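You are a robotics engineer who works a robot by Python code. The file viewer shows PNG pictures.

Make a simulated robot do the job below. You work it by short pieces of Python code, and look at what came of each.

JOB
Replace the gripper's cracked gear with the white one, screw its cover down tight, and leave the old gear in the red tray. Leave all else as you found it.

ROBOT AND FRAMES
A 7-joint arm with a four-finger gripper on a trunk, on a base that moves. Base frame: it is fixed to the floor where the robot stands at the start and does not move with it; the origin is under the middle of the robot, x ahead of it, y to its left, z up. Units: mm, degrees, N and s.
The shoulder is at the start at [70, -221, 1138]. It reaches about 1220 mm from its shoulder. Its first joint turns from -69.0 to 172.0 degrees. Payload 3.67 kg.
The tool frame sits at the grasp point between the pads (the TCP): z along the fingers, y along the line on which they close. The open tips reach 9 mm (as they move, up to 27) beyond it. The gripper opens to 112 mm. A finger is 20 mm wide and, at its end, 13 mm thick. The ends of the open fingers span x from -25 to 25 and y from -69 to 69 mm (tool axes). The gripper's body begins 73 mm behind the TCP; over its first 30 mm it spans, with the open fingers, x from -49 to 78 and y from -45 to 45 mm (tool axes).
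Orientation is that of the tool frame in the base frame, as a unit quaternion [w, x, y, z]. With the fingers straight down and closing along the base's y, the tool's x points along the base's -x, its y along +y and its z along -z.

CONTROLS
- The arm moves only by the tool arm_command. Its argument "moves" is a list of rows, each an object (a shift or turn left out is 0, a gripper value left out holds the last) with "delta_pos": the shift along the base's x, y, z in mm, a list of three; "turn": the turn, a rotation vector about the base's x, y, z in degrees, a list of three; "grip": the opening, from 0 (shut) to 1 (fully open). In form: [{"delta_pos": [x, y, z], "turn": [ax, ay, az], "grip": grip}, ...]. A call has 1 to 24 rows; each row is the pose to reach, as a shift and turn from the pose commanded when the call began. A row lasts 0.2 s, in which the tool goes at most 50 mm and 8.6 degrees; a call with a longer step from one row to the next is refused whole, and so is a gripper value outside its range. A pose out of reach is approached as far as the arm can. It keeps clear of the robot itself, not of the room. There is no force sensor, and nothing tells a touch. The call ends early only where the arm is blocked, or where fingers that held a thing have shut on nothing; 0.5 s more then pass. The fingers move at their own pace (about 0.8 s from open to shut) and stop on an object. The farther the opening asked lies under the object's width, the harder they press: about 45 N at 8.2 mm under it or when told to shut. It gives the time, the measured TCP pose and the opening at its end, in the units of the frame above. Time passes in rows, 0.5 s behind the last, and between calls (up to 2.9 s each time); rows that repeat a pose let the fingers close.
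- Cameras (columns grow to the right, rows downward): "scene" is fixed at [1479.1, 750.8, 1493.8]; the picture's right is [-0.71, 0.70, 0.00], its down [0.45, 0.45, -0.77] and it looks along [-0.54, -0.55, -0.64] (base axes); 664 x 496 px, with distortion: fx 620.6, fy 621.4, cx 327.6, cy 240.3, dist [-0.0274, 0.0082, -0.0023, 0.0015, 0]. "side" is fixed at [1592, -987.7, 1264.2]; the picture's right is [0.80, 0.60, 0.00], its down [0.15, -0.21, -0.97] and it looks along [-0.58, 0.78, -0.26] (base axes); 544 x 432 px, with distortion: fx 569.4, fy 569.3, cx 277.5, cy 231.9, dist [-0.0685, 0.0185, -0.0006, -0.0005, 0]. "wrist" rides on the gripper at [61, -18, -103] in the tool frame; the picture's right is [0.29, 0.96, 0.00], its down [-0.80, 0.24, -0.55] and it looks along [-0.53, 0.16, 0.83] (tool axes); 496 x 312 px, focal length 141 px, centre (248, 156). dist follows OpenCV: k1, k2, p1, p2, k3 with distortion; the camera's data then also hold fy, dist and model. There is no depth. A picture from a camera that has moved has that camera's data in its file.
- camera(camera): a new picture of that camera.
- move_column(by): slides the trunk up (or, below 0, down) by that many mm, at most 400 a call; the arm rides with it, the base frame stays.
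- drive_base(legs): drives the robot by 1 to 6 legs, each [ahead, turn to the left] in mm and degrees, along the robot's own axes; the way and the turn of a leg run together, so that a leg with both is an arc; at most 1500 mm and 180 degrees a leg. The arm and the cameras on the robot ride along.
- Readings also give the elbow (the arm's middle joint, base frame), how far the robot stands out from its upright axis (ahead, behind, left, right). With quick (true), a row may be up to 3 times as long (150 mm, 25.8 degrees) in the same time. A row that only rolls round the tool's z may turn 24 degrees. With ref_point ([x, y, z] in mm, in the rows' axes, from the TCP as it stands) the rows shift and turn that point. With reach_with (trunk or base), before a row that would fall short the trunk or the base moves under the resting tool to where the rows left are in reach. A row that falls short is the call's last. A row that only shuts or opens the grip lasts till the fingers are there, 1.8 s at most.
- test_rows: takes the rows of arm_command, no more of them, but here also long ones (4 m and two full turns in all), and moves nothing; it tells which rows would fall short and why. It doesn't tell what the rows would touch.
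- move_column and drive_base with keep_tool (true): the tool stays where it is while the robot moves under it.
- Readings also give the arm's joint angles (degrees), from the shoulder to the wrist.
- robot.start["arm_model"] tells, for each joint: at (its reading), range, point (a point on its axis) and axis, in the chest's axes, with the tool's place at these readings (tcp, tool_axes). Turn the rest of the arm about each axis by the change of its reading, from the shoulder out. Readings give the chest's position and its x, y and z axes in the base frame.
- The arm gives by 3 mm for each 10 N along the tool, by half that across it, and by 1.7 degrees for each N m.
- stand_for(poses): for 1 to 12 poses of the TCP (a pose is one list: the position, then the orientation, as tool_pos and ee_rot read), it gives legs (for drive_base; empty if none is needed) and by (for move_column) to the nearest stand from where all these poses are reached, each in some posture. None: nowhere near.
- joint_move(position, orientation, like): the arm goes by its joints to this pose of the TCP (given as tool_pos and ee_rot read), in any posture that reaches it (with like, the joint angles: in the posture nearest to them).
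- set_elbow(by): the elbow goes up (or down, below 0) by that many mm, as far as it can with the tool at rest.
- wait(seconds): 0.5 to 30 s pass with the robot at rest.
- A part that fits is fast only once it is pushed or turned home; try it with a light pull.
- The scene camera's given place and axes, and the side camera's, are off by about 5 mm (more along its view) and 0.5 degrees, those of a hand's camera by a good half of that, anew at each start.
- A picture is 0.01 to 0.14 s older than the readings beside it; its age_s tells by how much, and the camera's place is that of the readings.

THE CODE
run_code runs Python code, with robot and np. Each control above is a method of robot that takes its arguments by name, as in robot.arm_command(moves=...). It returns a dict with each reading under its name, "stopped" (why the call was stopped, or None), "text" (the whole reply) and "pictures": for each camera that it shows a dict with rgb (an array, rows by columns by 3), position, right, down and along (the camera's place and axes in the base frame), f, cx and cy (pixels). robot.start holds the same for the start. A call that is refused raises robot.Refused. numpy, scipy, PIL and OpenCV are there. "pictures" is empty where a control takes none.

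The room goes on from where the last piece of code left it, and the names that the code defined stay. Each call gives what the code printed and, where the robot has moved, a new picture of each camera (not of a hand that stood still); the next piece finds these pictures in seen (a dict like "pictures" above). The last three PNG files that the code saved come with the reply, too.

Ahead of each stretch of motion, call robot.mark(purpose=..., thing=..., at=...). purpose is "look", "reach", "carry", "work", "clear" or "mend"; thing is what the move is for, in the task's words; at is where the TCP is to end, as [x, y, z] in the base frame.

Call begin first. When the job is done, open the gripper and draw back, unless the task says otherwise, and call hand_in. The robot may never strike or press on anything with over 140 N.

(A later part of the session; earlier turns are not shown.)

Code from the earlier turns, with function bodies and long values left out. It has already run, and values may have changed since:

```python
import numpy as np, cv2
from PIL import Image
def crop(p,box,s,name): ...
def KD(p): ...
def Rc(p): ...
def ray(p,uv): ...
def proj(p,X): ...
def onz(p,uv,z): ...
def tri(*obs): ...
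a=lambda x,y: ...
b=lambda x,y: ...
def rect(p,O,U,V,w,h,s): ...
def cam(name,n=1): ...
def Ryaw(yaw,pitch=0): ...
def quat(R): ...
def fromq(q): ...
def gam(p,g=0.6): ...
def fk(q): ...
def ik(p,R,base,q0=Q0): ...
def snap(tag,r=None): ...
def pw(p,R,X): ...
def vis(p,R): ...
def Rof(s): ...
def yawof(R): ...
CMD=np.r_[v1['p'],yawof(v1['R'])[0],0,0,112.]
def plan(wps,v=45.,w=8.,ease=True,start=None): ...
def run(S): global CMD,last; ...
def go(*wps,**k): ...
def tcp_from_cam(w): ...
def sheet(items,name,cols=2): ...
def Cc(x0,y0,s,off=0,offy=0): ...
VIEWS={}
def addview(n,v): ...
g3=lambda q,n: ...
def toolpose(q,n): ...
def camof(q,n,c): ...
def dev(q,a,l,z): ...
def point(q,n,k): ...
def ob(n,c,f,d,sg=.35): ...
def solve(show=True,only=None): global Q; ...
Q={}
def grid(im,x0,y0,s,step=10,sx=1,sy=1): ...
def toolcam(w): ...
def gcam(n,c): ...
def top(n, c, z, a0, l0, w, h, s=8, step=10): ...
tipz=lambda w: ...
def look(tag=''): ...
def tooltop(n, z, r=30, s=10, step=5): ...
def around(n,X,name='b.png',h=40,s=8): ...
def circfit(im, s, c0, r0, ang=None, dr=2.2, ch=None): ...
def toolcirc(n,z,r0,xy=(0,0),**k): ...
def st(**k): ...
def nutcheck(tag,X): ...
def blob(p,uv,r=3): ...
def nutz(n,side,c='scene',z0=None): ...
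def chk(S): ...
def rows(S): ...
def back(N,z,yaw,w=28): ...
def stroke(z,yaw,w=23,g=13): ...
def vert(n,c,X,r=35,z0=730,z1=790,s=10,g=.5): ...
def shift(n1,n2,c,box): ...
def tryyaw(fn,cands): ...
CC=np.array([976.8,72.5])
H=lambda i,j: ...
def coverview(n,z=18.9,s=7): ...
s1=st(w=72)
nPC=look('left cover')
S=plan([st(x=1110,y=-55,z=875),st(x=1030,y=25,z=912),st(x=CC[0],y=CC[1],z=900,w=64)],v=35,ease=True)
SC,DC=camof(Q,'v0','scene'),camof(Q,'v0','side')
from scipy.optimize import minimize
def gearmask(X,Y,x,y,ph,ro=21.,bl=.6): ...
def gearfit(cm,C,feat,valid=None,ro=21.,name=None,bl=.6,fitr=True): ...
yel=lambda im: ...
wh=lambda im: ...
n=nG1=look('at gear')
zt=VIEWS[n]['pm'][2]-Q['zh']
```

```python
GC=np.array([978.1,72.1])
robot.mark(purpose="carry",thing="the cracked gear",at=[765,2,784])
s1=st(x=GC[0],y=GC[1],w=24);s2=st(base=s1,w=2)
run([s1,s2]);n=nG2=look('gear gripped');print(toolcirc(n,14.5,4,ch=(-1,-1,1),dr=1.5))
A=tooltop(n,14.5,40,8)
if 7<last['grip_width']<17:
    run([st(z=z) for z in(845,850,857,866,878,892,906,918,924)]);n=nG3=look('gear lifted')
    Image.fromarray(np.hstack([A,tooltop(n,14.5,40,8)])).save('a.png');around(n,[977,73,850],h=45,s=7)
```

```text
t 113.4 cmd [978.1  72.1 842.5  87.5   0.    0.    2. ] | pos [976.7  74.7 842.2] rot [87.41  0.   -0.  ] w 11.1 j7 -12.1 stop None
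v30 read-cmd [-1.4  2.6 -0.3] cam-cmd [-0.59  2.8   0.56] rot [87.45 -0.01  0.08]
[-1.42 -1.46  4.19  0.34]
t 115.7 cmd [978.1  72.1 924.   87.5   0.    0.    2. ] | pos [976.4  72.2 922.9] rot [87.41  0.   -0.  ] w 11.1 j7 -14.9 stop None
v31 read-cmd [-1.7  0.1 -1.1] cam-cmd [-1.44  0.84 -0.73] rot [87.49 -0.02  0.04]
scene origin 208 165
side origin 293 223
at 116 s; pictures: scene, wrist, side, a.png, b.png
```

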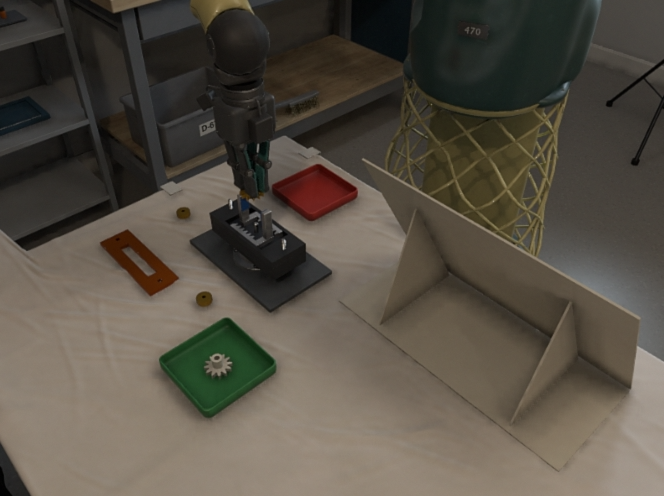

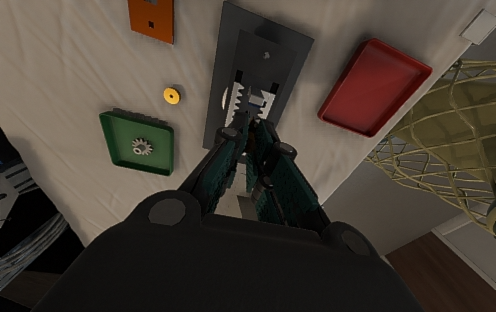

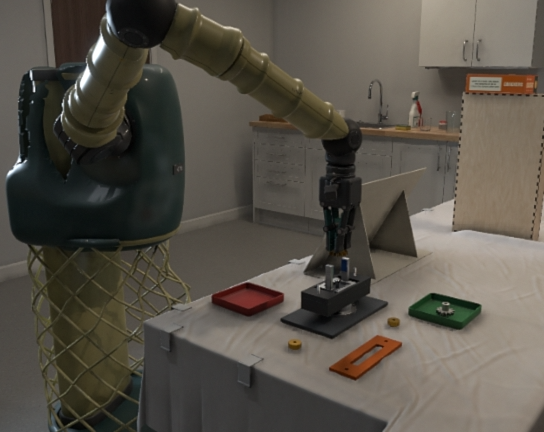

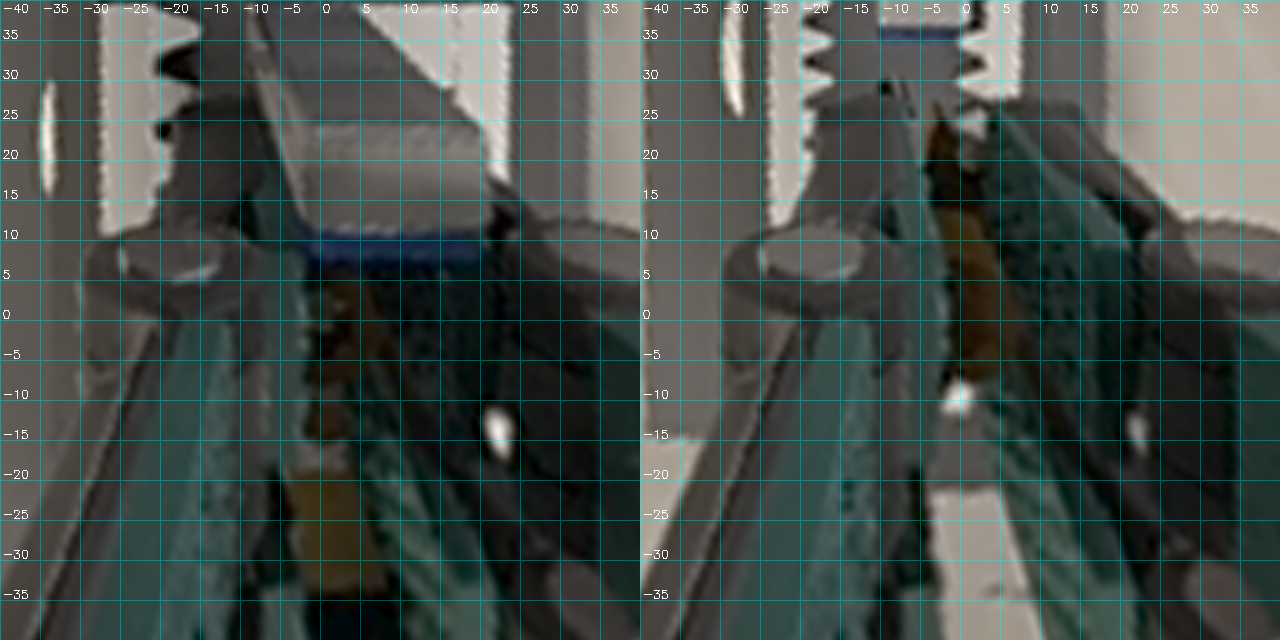

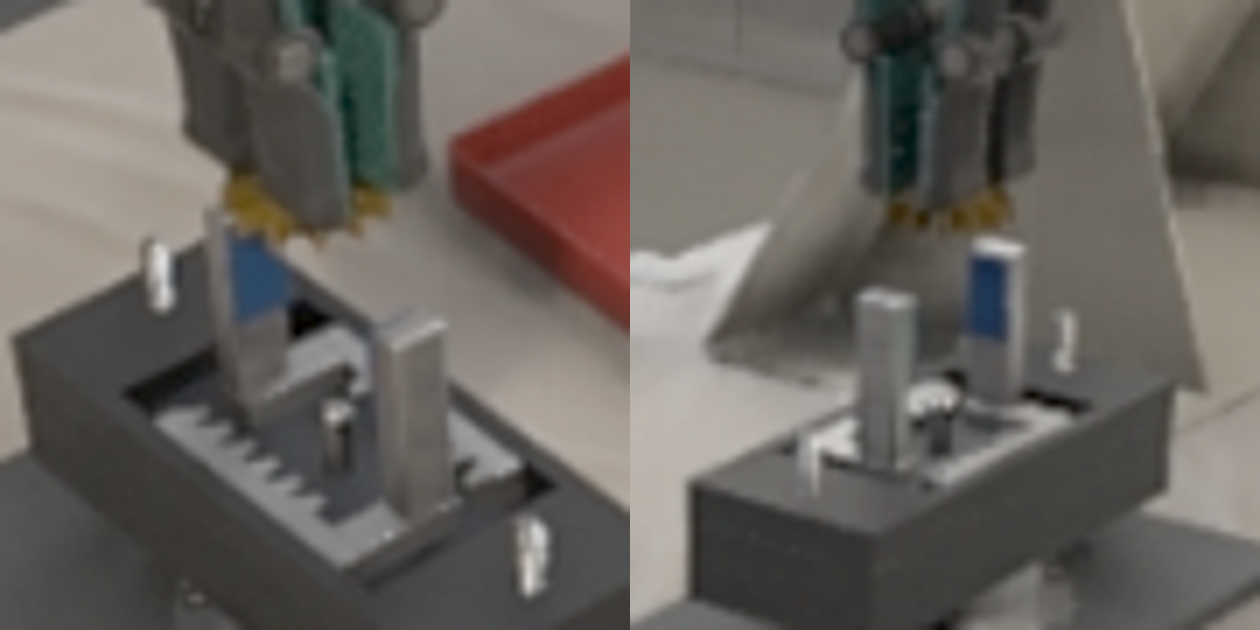

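```python
c=Cc(260,155,8);RT=np.mean([onz(SC,c(*q),761) for q in [(465,72),(98,250),(410,475),(782,272)]],0);print(RT)
RT=np.array([RT[0]+5,RT[1]])
S=plan([st(x=860,y=30,z=918),st(x=RT[0]+6,y=RT[1]+2,z=855),st(x=RT[0],y=RT[1],z=792)],v=36)
S+=[st(base=S[-1],z=785),st(base=S[-1],z=780)]
assert chk(S);r=run(S);print(r['joint angles']);n=look('old gear down');around(n,[*RT,770])
Image.fromarray(np.vstack([top('v26','scene',812,-40,-95,190,80,8),top(n,'scene',812,-40,-95,190,80,8)])).save('a.png')
```

```text
[770.88   6.74 761.  ]
t 118.4 cmd [775.88   6.74 780.    87.5    0.     0.     2.  ] | pos [775.    6.5 781.6] rot [87.41 -0.08 -0.08] w 11.1 j7 17.4 stop None
[123.8, 42.2, 28.5, 137.0, -99.6, -47.5, 17.4]
v32 read-cmd [-0.88 -0.24  1.6 ] cam-cmd [-0.9   0.65  1.15] rot [87.46 -0.1  -0.05]
scene origin 273 145
side origin 210 251
at 118 s; pictures: scene, wrist, side, b.png, a.png
```

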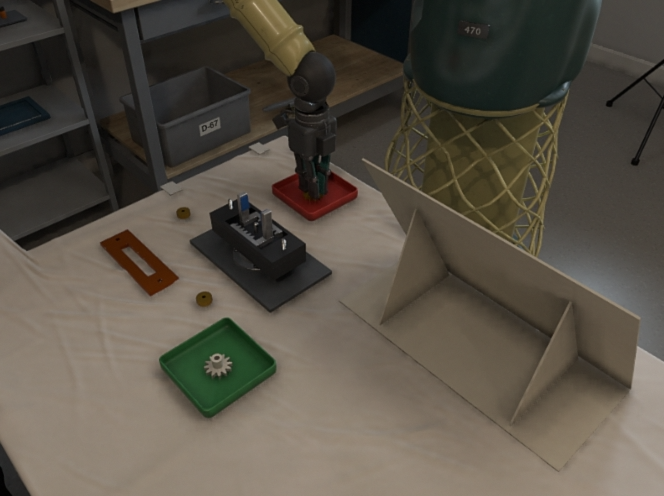

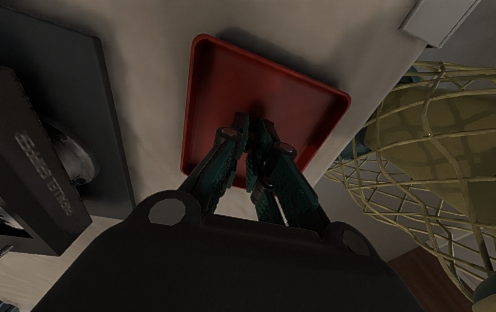

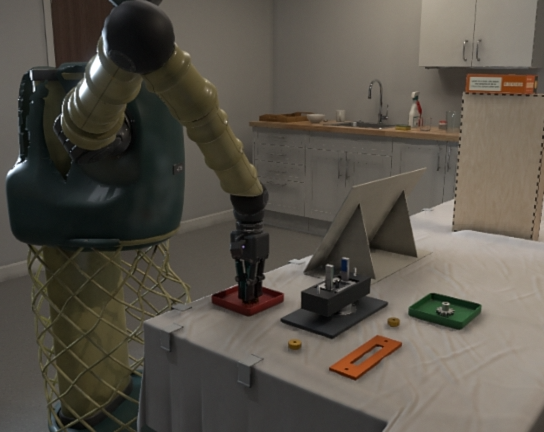

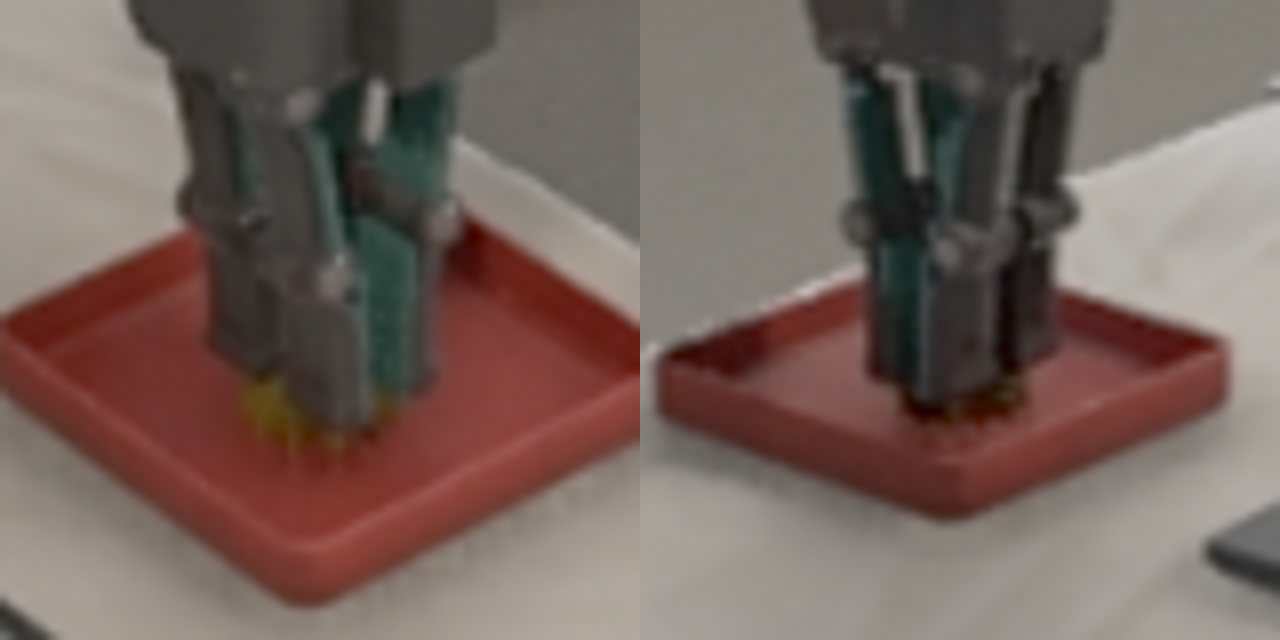

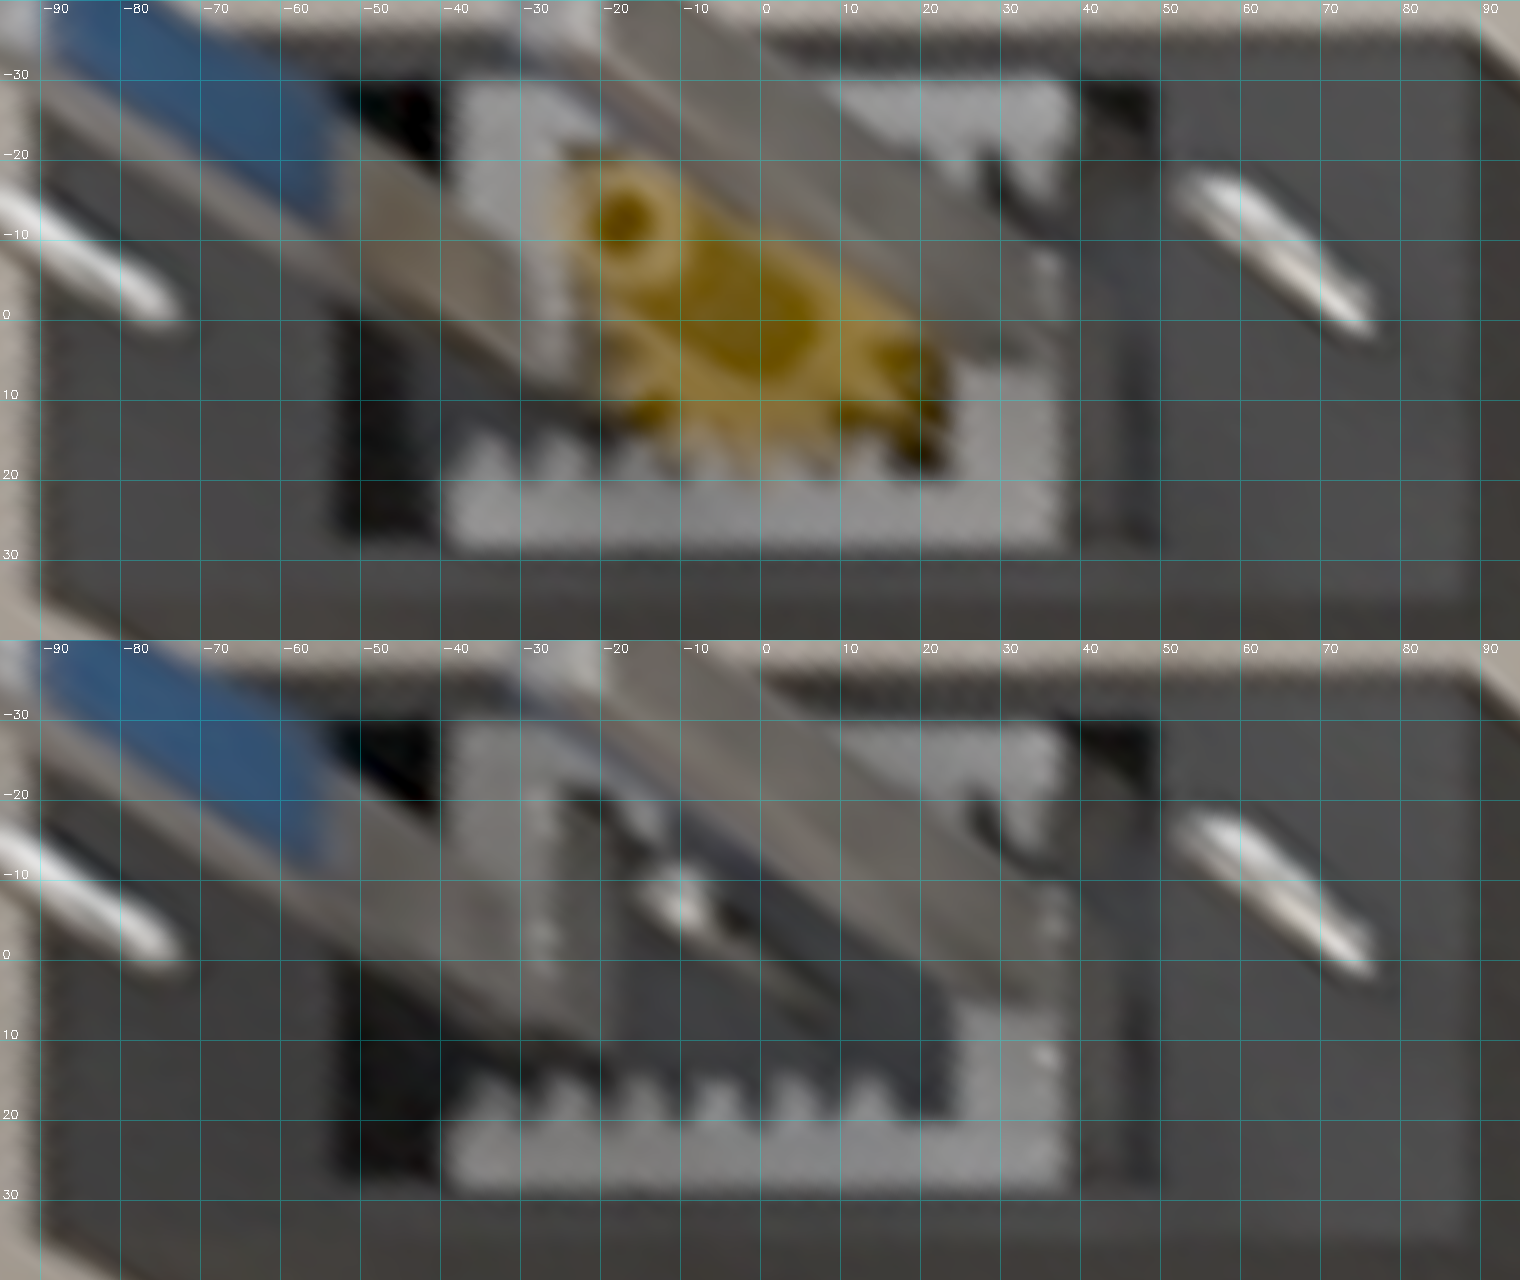

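```python
robot.mark(purpose="clear",thing="the cracked gear",at=[776,7,815])
s1=st(w=34)
S=[s1,st(base=s1,z=792),st(base=s1,z=816)]
run(S)
robot.mark(purpose="reach",thing="the white gear",at=[1180,221,782])
S=plan([st(x=800,y=22,z=880,w=36),st(x=890,y=72,z=918,w=36),st(x=968,y=118,z=918,yaw=89,w=36)],v=38)
assert chk(S);run(S);n=nR=look('over racks');addview(n,VIEWS[n])
crop(gam(VIEWS[n]['wrist']),(190,0,370,160),6,'a.png')
Image.fromarray(top(n,'wrist',812,-40,-60,160,80,9)).save('b.png')
```

```text
t 119.7 cmd [775.88   6.74 816.    87.5    0.     0.    34.  ] | pos [775.1   9.1 817.7] rot [87.41  0.   -0.  ] w 34.3 j7 14.5 stop None
t 122.1 cmd [968. 118. 918.  89.   0.   0.  36.] | pos [968.3 120.3 920.4] rot [88.87  0.08  0.24] w 34.3 j7 -13.6 stop None
v33 read-cmd [0.3 2.3 2.4] cam-cmd [1.81 0.71 1.3 ] rot [88.97  0.09  0.3 ]
at 122 s; pictures: scene, wrist, side, a.png, b.png
```

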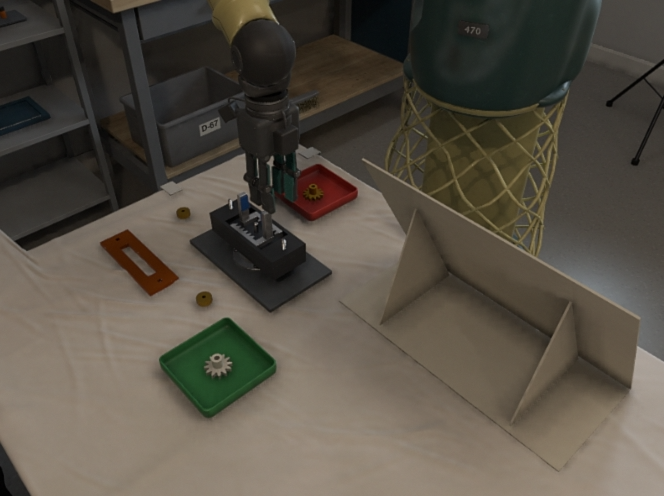

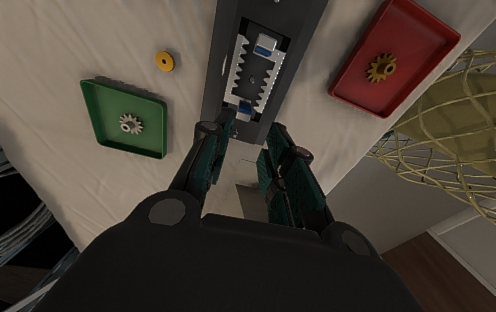

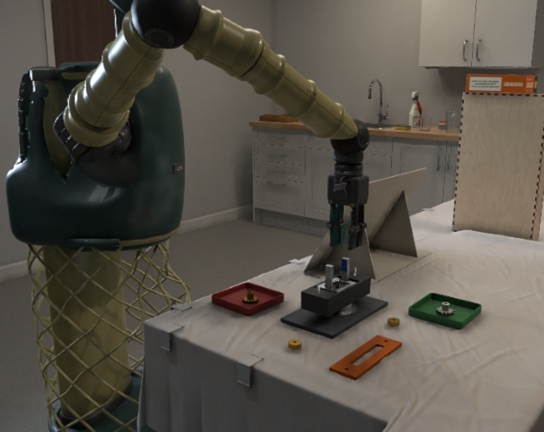

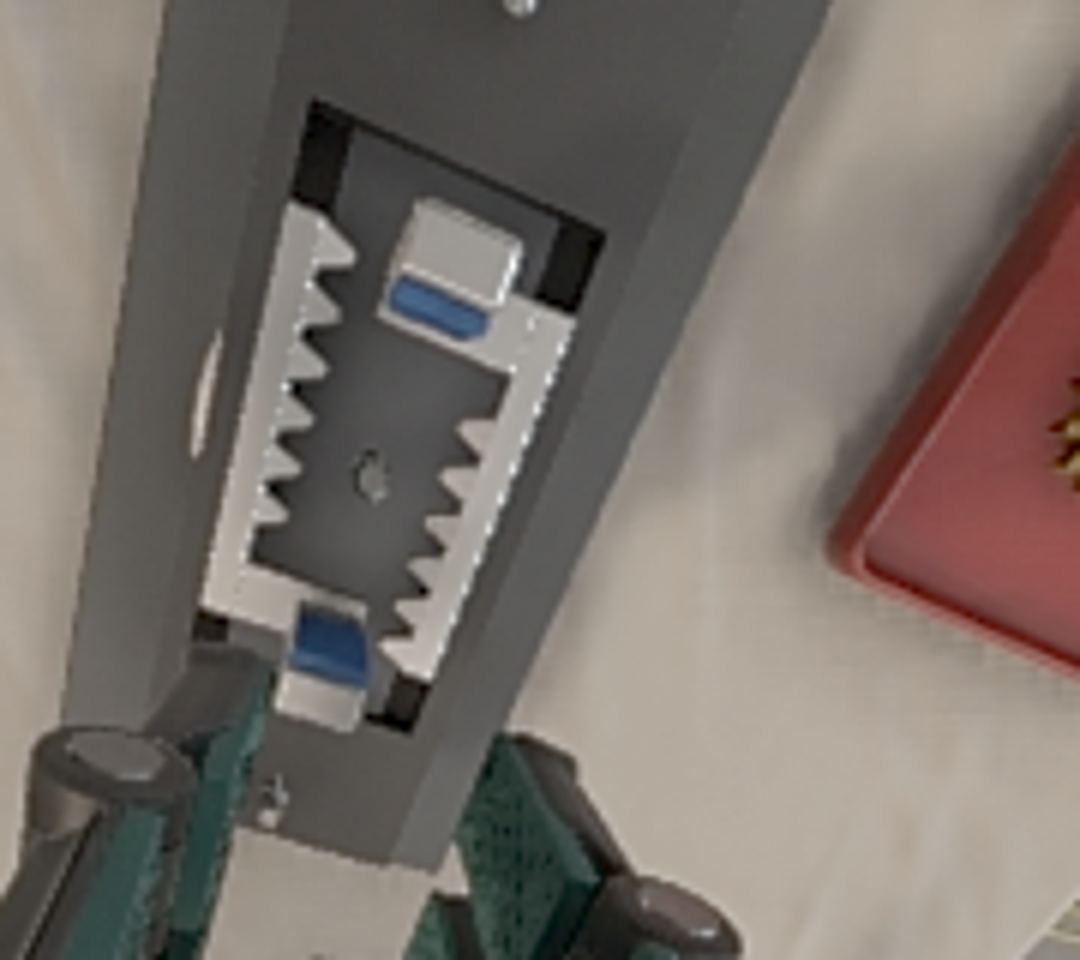

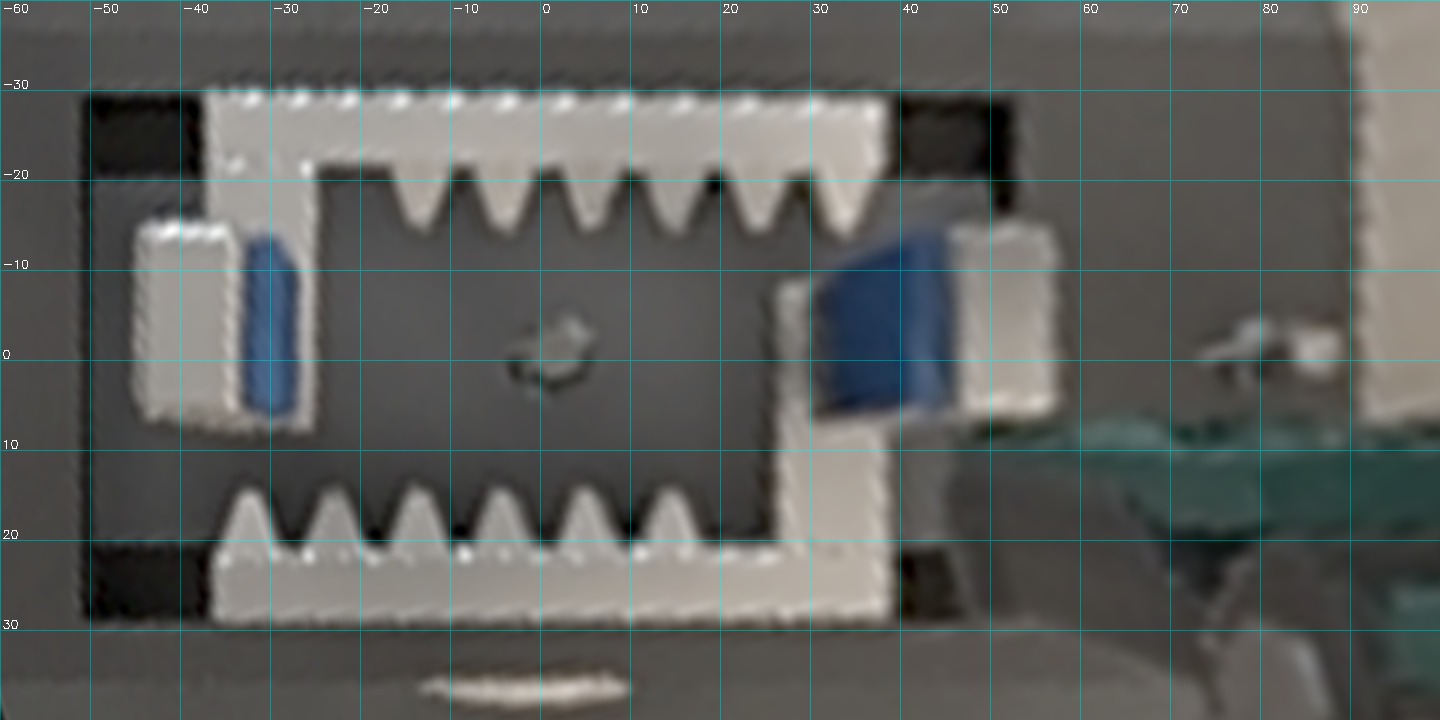

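```python
WG=np.array([1179.3,219.8])
S=plan([st(x=1090,y=175,z=905,yaw=88.5),st(x=WG[0]-4,y=WG[1]-2,z=850,yaw=88),st(x=WG[0],y=WG[1],z=795,yaw=88)],v=36)
S+=[st(base=S[-1],z=786),st(base=S[-1],z=781)]
assert chk(S);r=run(S);print(r['joint angles']);n=nW=look('at white');addview(n,VIEWS[n])
zt=VIEWS[n]['pm'][2]-Q['wz'];print(zt,toolcirc(n,zt,4,ch=(-1,-1,-1),dr=2))
Image.fromarray(tooltop(n,zt,45,9)).save('a.png');around(n,[*WG,770])
print(gearfit(toolcam(VIEWS[n]['wrist']),[0,0,zt+16],wh,lambda X,Y,im:(np.abs(Y)<15),name='c.png'))
```

```text
t 124.9 cmd [1179.3  219.8  781.    88.     0.     0.    36. ] | pos [1178.8  222.3  781.9] rot [88.06  0.08  0.08] w 34.3 j7 -33.7 stop None
[102.0, 19.2, 47.4, 65.7, -60.5, -61.5, -33.7]
v34 read-cmd [-0.5  2.5  0.9] cam-cmd [-0.15  2.04 -0.05] rot [88.08  0.11  0.09]
14.174756084377691 [ 0.75 -2.79  3.82  0.09]
scene origin 176 316
side origin 405 262
[-13.78  -4.81  20.29  30.17   0.7 ]
at 125 s; pictures: scene, wrist, side, a.png, b.png, c.png
```

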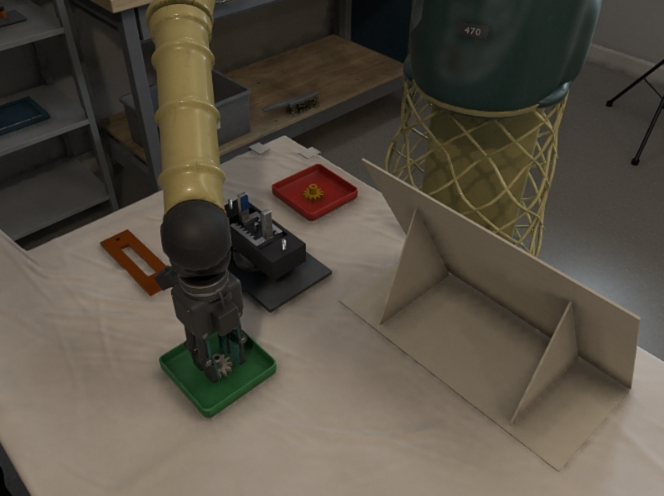

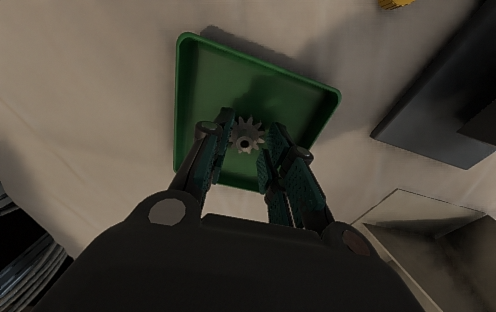

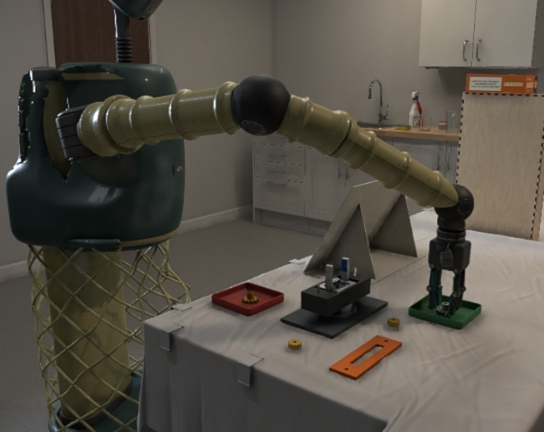

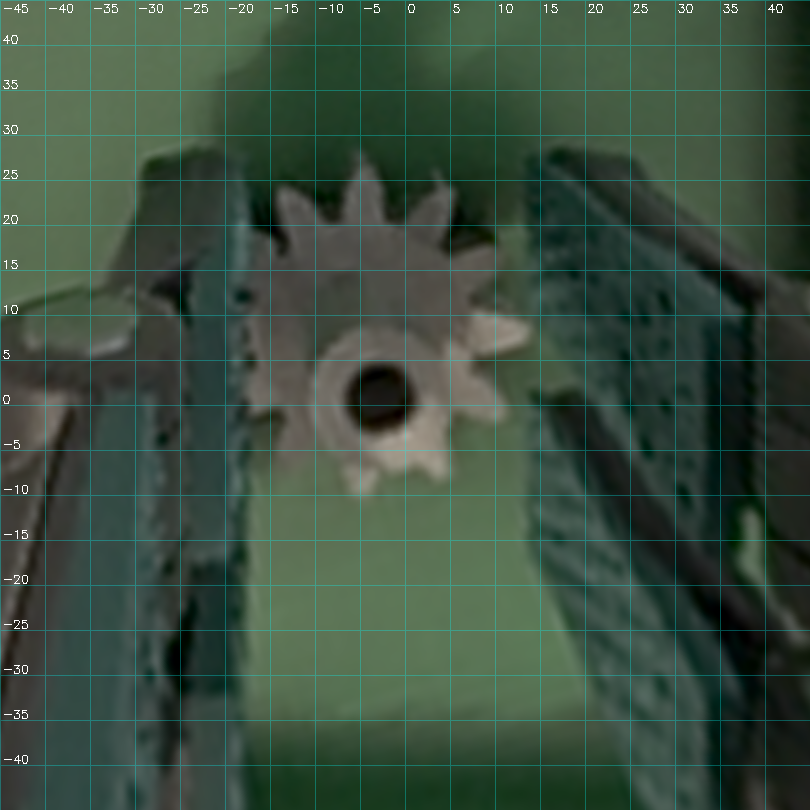

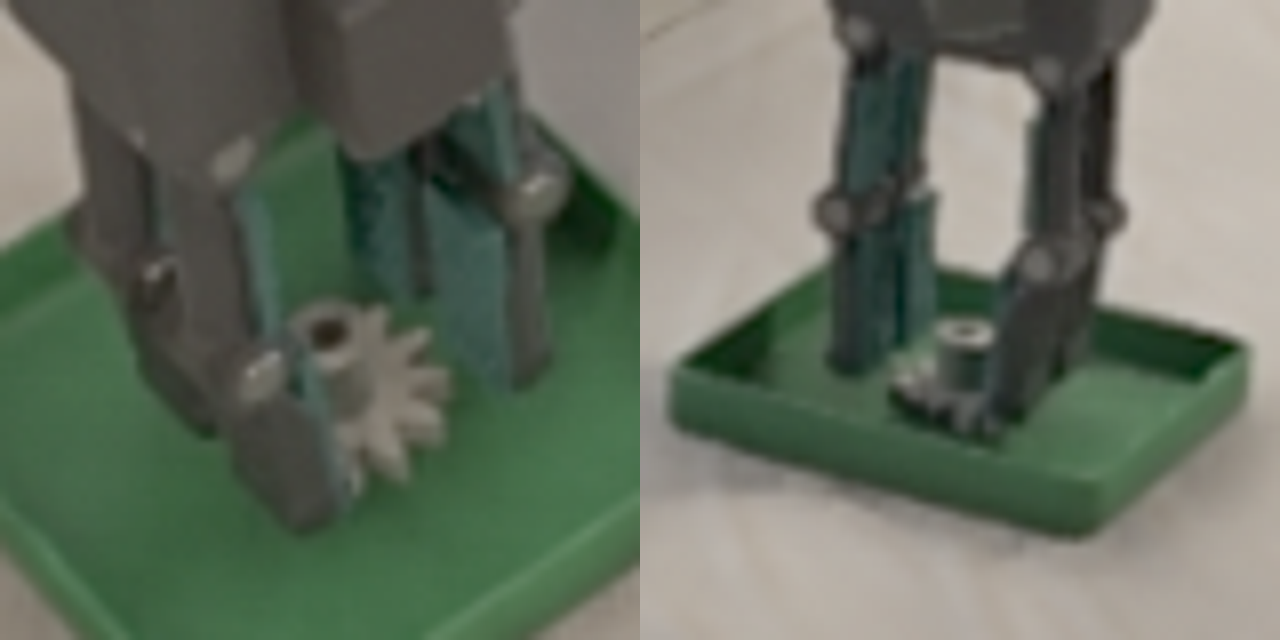

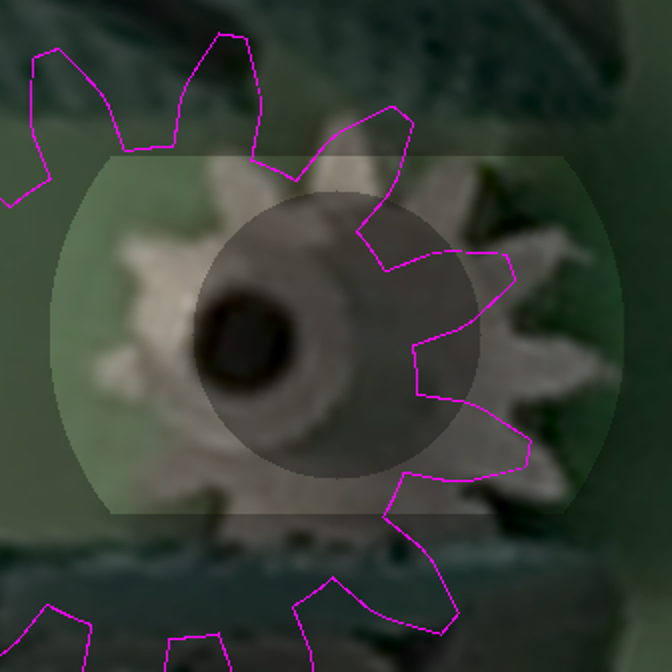

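```python
run([st(x=CMD[0]+2.6,y=CMD[1]-1.1,w=21)]);n=look('at white 2')
print(toolcirc(n,14.2,4,ch=(-1,-1,-1),dr=2));Image.fromarray(tooltop(n,14.2,35,10)).save('a.png')
```

```text
t 125.6 cmd [1181.9  218.7  781.    88.     0.     0.    21. ] | pos [1181.8  219.1  780.9] rot [88.06  0.08  0.08] w 21.2 j7 -34.1 stop None
v35 read-cmd [-0.1  0.4 -0.1] cam-cmd [ 0.41  1.68 -0.3 ] rot [88.07  0.1   0.07]
[-1.95 -0.11  3.89  0.05]
at 126 s; pictures: scene, wrist, side, a.png
```

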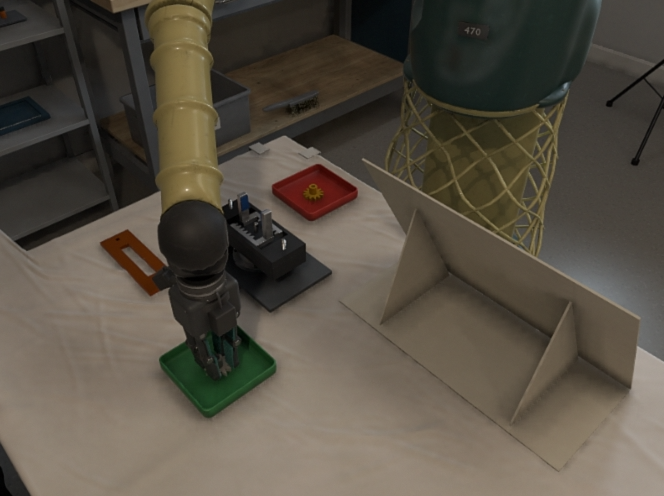

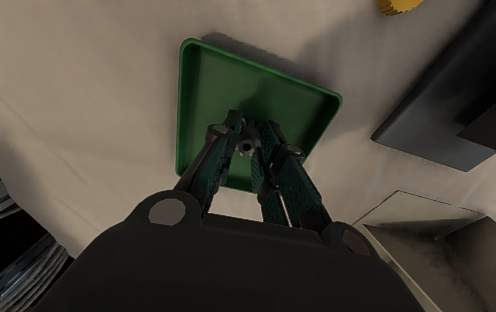

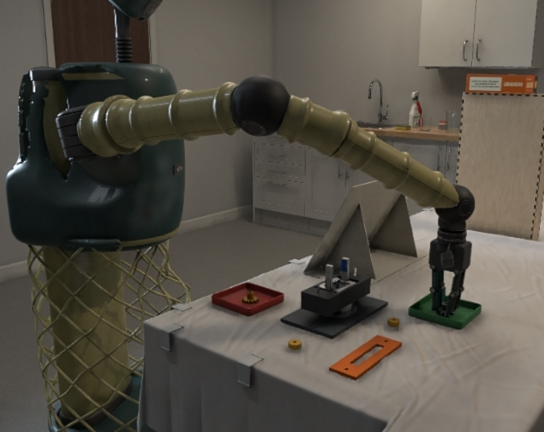

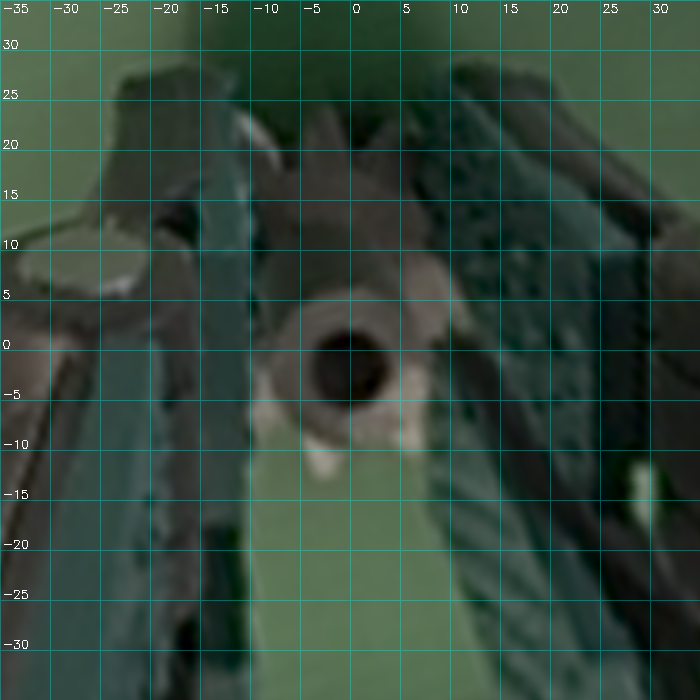

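```python
robot.mark(purpose="carry",thing="the white gear",at=[976.5,73.7,842.5])
s1=st(y=CMD[1]+.5,z=781.4,w=17);s2=st(base=s1,w=2)
run([s1,s2]);nW2=look('white gripped');A=tooltop(nW2,14.2,35,9)
if 8<last['grip_width']<14:
    S=[st(z=790)]
    S+=plan([st(x=1172,y=213,z=850),st(x=1090,y=155,z=915),st(x=GC[0]+.3,y=GC[1]+.8,z=920,yaw=87.5)],v=34,start=S[-1])
    assert chk(S);run(S);n=nW3=look('white over');addview(n,VIEWS[n])
    Image.fromarray(np.hstack([A,tooltop(n,14.2,35,9)])).save('a.png');around(n,[977,73,850],h=45,s=7)
    sheet([(VIEWS[nG3]['wrist'],(190,0,330,160),5),(VIEWS[n]['wrist'],(190,0,330,160),5)],'c.png')
```

```text
t 126.6 cmd [1181.9  219.2  781.4   88.     0.     0.     2. ] | pos [1180.9  220.5  781.9] rot [88.05  0.16  0.16] w 11.2 j7 -34.2 stop None
v36 read-cmd [-1.   1.3  0.5] cam-cmd [-0.73  2.83  0.84] rot [88.03  0.18  0.12]
t 129.5 cmd [978.4  72.9 920.   87.5   0.    0.    2. ] | pos [977.9  74.5 917.9] rot [87.57  0.17 -0.16] w 11.2 j7 -14.8 stop None
v37 read-cmd [-0.5  1.6 -2.1] cam-cmd [-1.57  1.11 -0.84] rot [87.6   0.17 -0.08]
scene origin 208 165
side origin 293 223
at 130 s; pictures: scene, wrist, side, a.png, b.png, c.png
```

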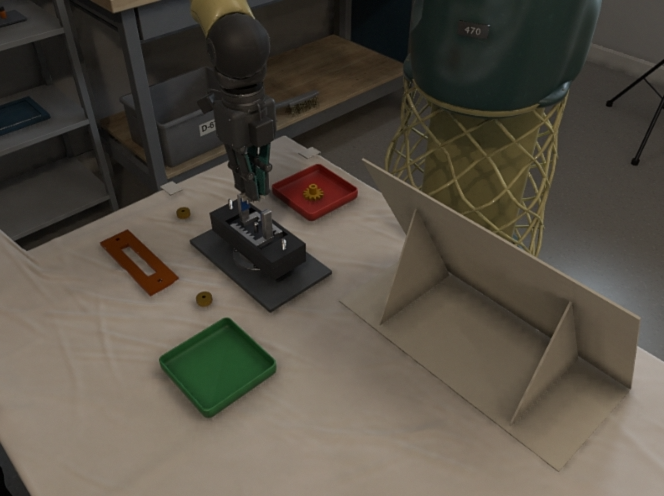

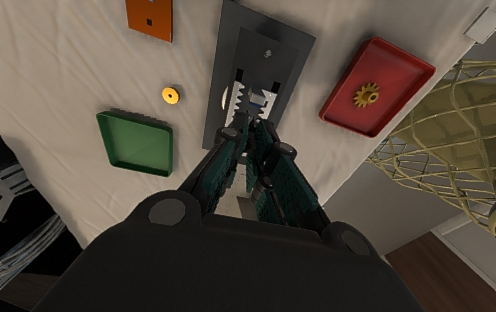

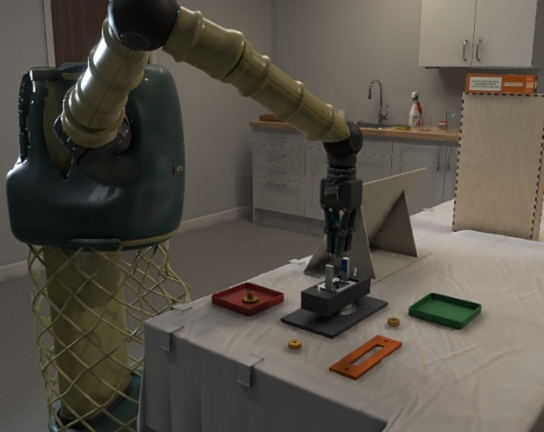

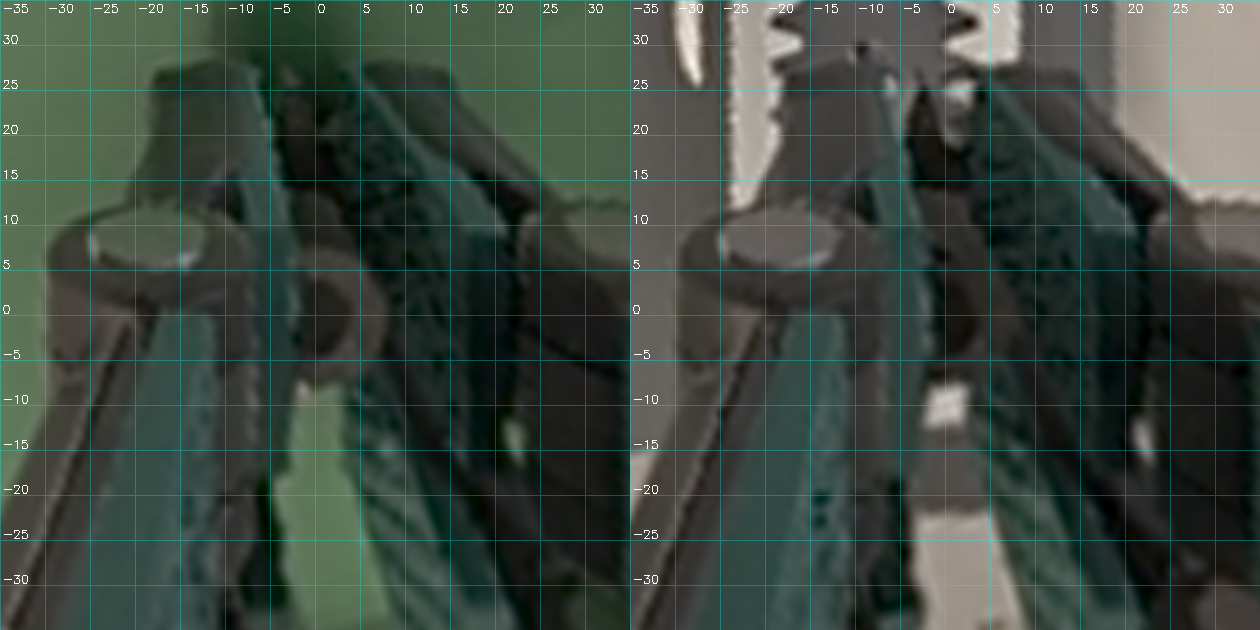

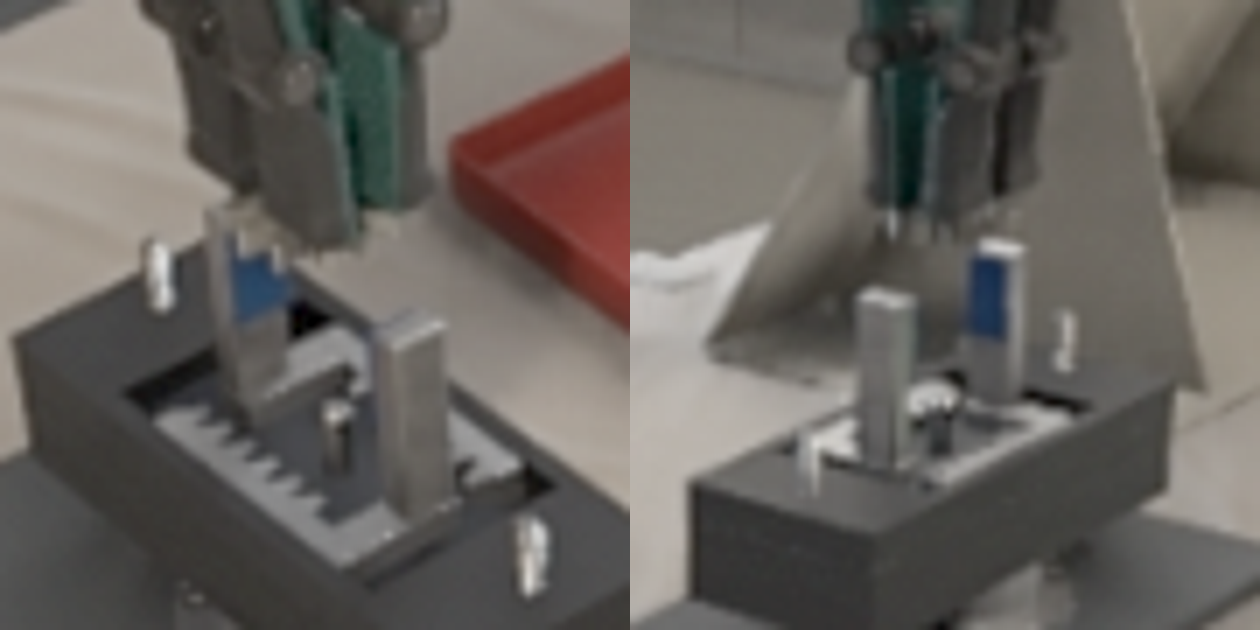

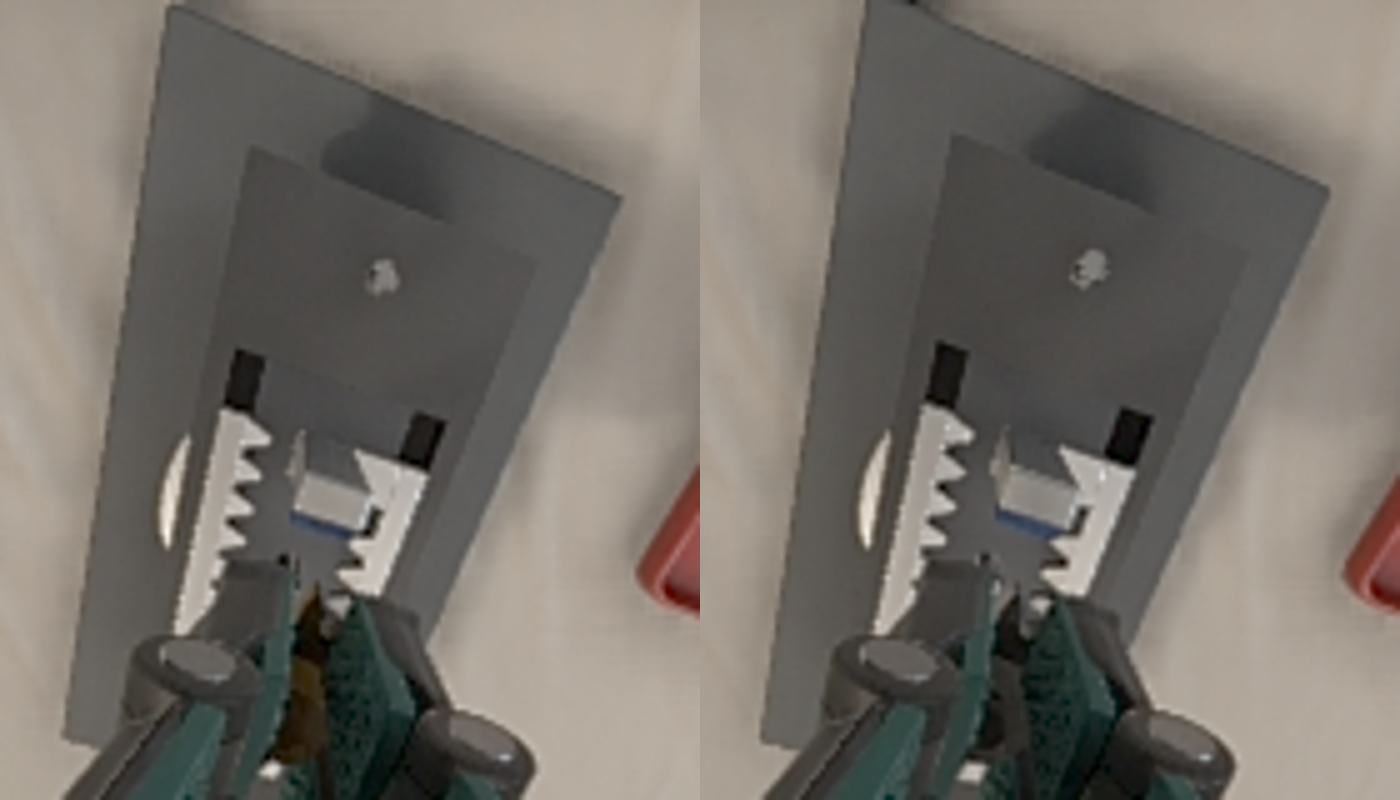

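```python
def edge(cm,z,a0,l0,along_l,sign,half=2.5,rng_=4,feat=None):
    # position of a step edge near (a0,l0); searched along l (along_l) or along a
    t=np.arange(-rng_,rng_,.05);u=np.arange(-half,half+.01,.25);T,Uu=np.meshgrid(t,u)
    A,L=(a0+Uu,l0+T) if along_l else (a0+T,l0+Uu)
    X=dev(Q,A.ravel(),L.ravel(),np.full(A.size,z)).T;uv=proj(cm,X).reshape(A.shape+(2,)).astype(np.float32)
    im=cv2.remap(cm['rgb'].astype(np.float32),uv[...,0],uv[...,1],cv2.INTER_CUBIC);pr=(im.mean(2) if feat is None else feat(im)).mean(0)
    from scipy.ndimage import gaussian_filter1d as gf
    g=sign*gf(pr,10,order=1,mode='nearest');return t[g.argmax()]+(l0 if along_l else a0)
def pocket(n):
    cm=gcam(n,'wrist');z=812.5
    e=[edge(cm,z,25,-51.5,1,-1,2),edge(cm,z,-25,-51.5,1,-1,2),edge(cm,z,29,-46,0,1,3),edge(cm,z,-29,-46,0,-1,3)]
    da,dl=(e[2]+e[3])/2,(e[0]+e[1])/2+51.5;p=toolpose(Q,n)[0]-(dev(Q,da,dl,0)-dev(Q,0,0,0))
    print(n,np.array(e),'hand',p,'yaw',yawof(VIEWS[n]['Rm']),'act-cmd',p-VIEWS[n]['cmd'][:3]);return p
for n in('v28','v29','v30','v31','v37'): pocket(n)
```

```text
v28 [-51.3  -51.35  29.4  -28.6 ] hand [974.02  72.44 900.34] yaw [87.54 -0.23  0.07] act-cmd [-2.78 -0.06  0.34]
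v29 [-50.7  -50.65  29.1  -29.3 ] hand [975.72  74.52 842.61] yaw [87.46 -0.01 -0.04] act-cmd [-1.88  1.32  0.11]
v30 [-49.95 -49.95  29.6  -28.85] hand [976.67  73.27 842.63] yaw [87.45 -0.01  0.08] act-cmd [-1.43  1.17  0.13]
v31 [-50.9  -51.05  29.1  -28.95] hand [976.43  72.05 923.08] yaw [87.49 -0.02  0.04] act-cmd [-1.67 -0.05 -0.92]
v37 [-51.1  -51.15  29.15 -28.8 ] hand [977.17  73.89 918.53] yaw [87.6   0.17 -0.08] act-cmd [-1.23  0.99 -1.47]
at 130 s; pictures: none, as the robot has not moved
```

```python
go([977.8,72.3,900],[977.8,72.3,864.5],v=16)
n=look('above pin');p=pocket(n);around(n,[977,73,830],h=40,s=8)
```

```text
t 131.0 cmd [977.8  72.3 864.5  87.5   0.    0.    2. ] | pos [975.9  73.4 863.7] rot [87.57  0.17 -0.16] w 11.2 j7 -13.0 stop None
v38 read-cmd [-1.9  1.1 -0.8] cam-cmd [-0.67  1.95 -1.88] rot [87.59  0.17 -0.09]
v38 [-50.85 -50.95  29.1  -28.65] hand [976.27  73.23 863.16] yaw [87.59  0.17 -0.09] act-cmd [-1.53  0.93 -1.34]
scene origin 214 180
side origin 297 237
at 131 s; pictures: scene, wrist, side, b.png
```

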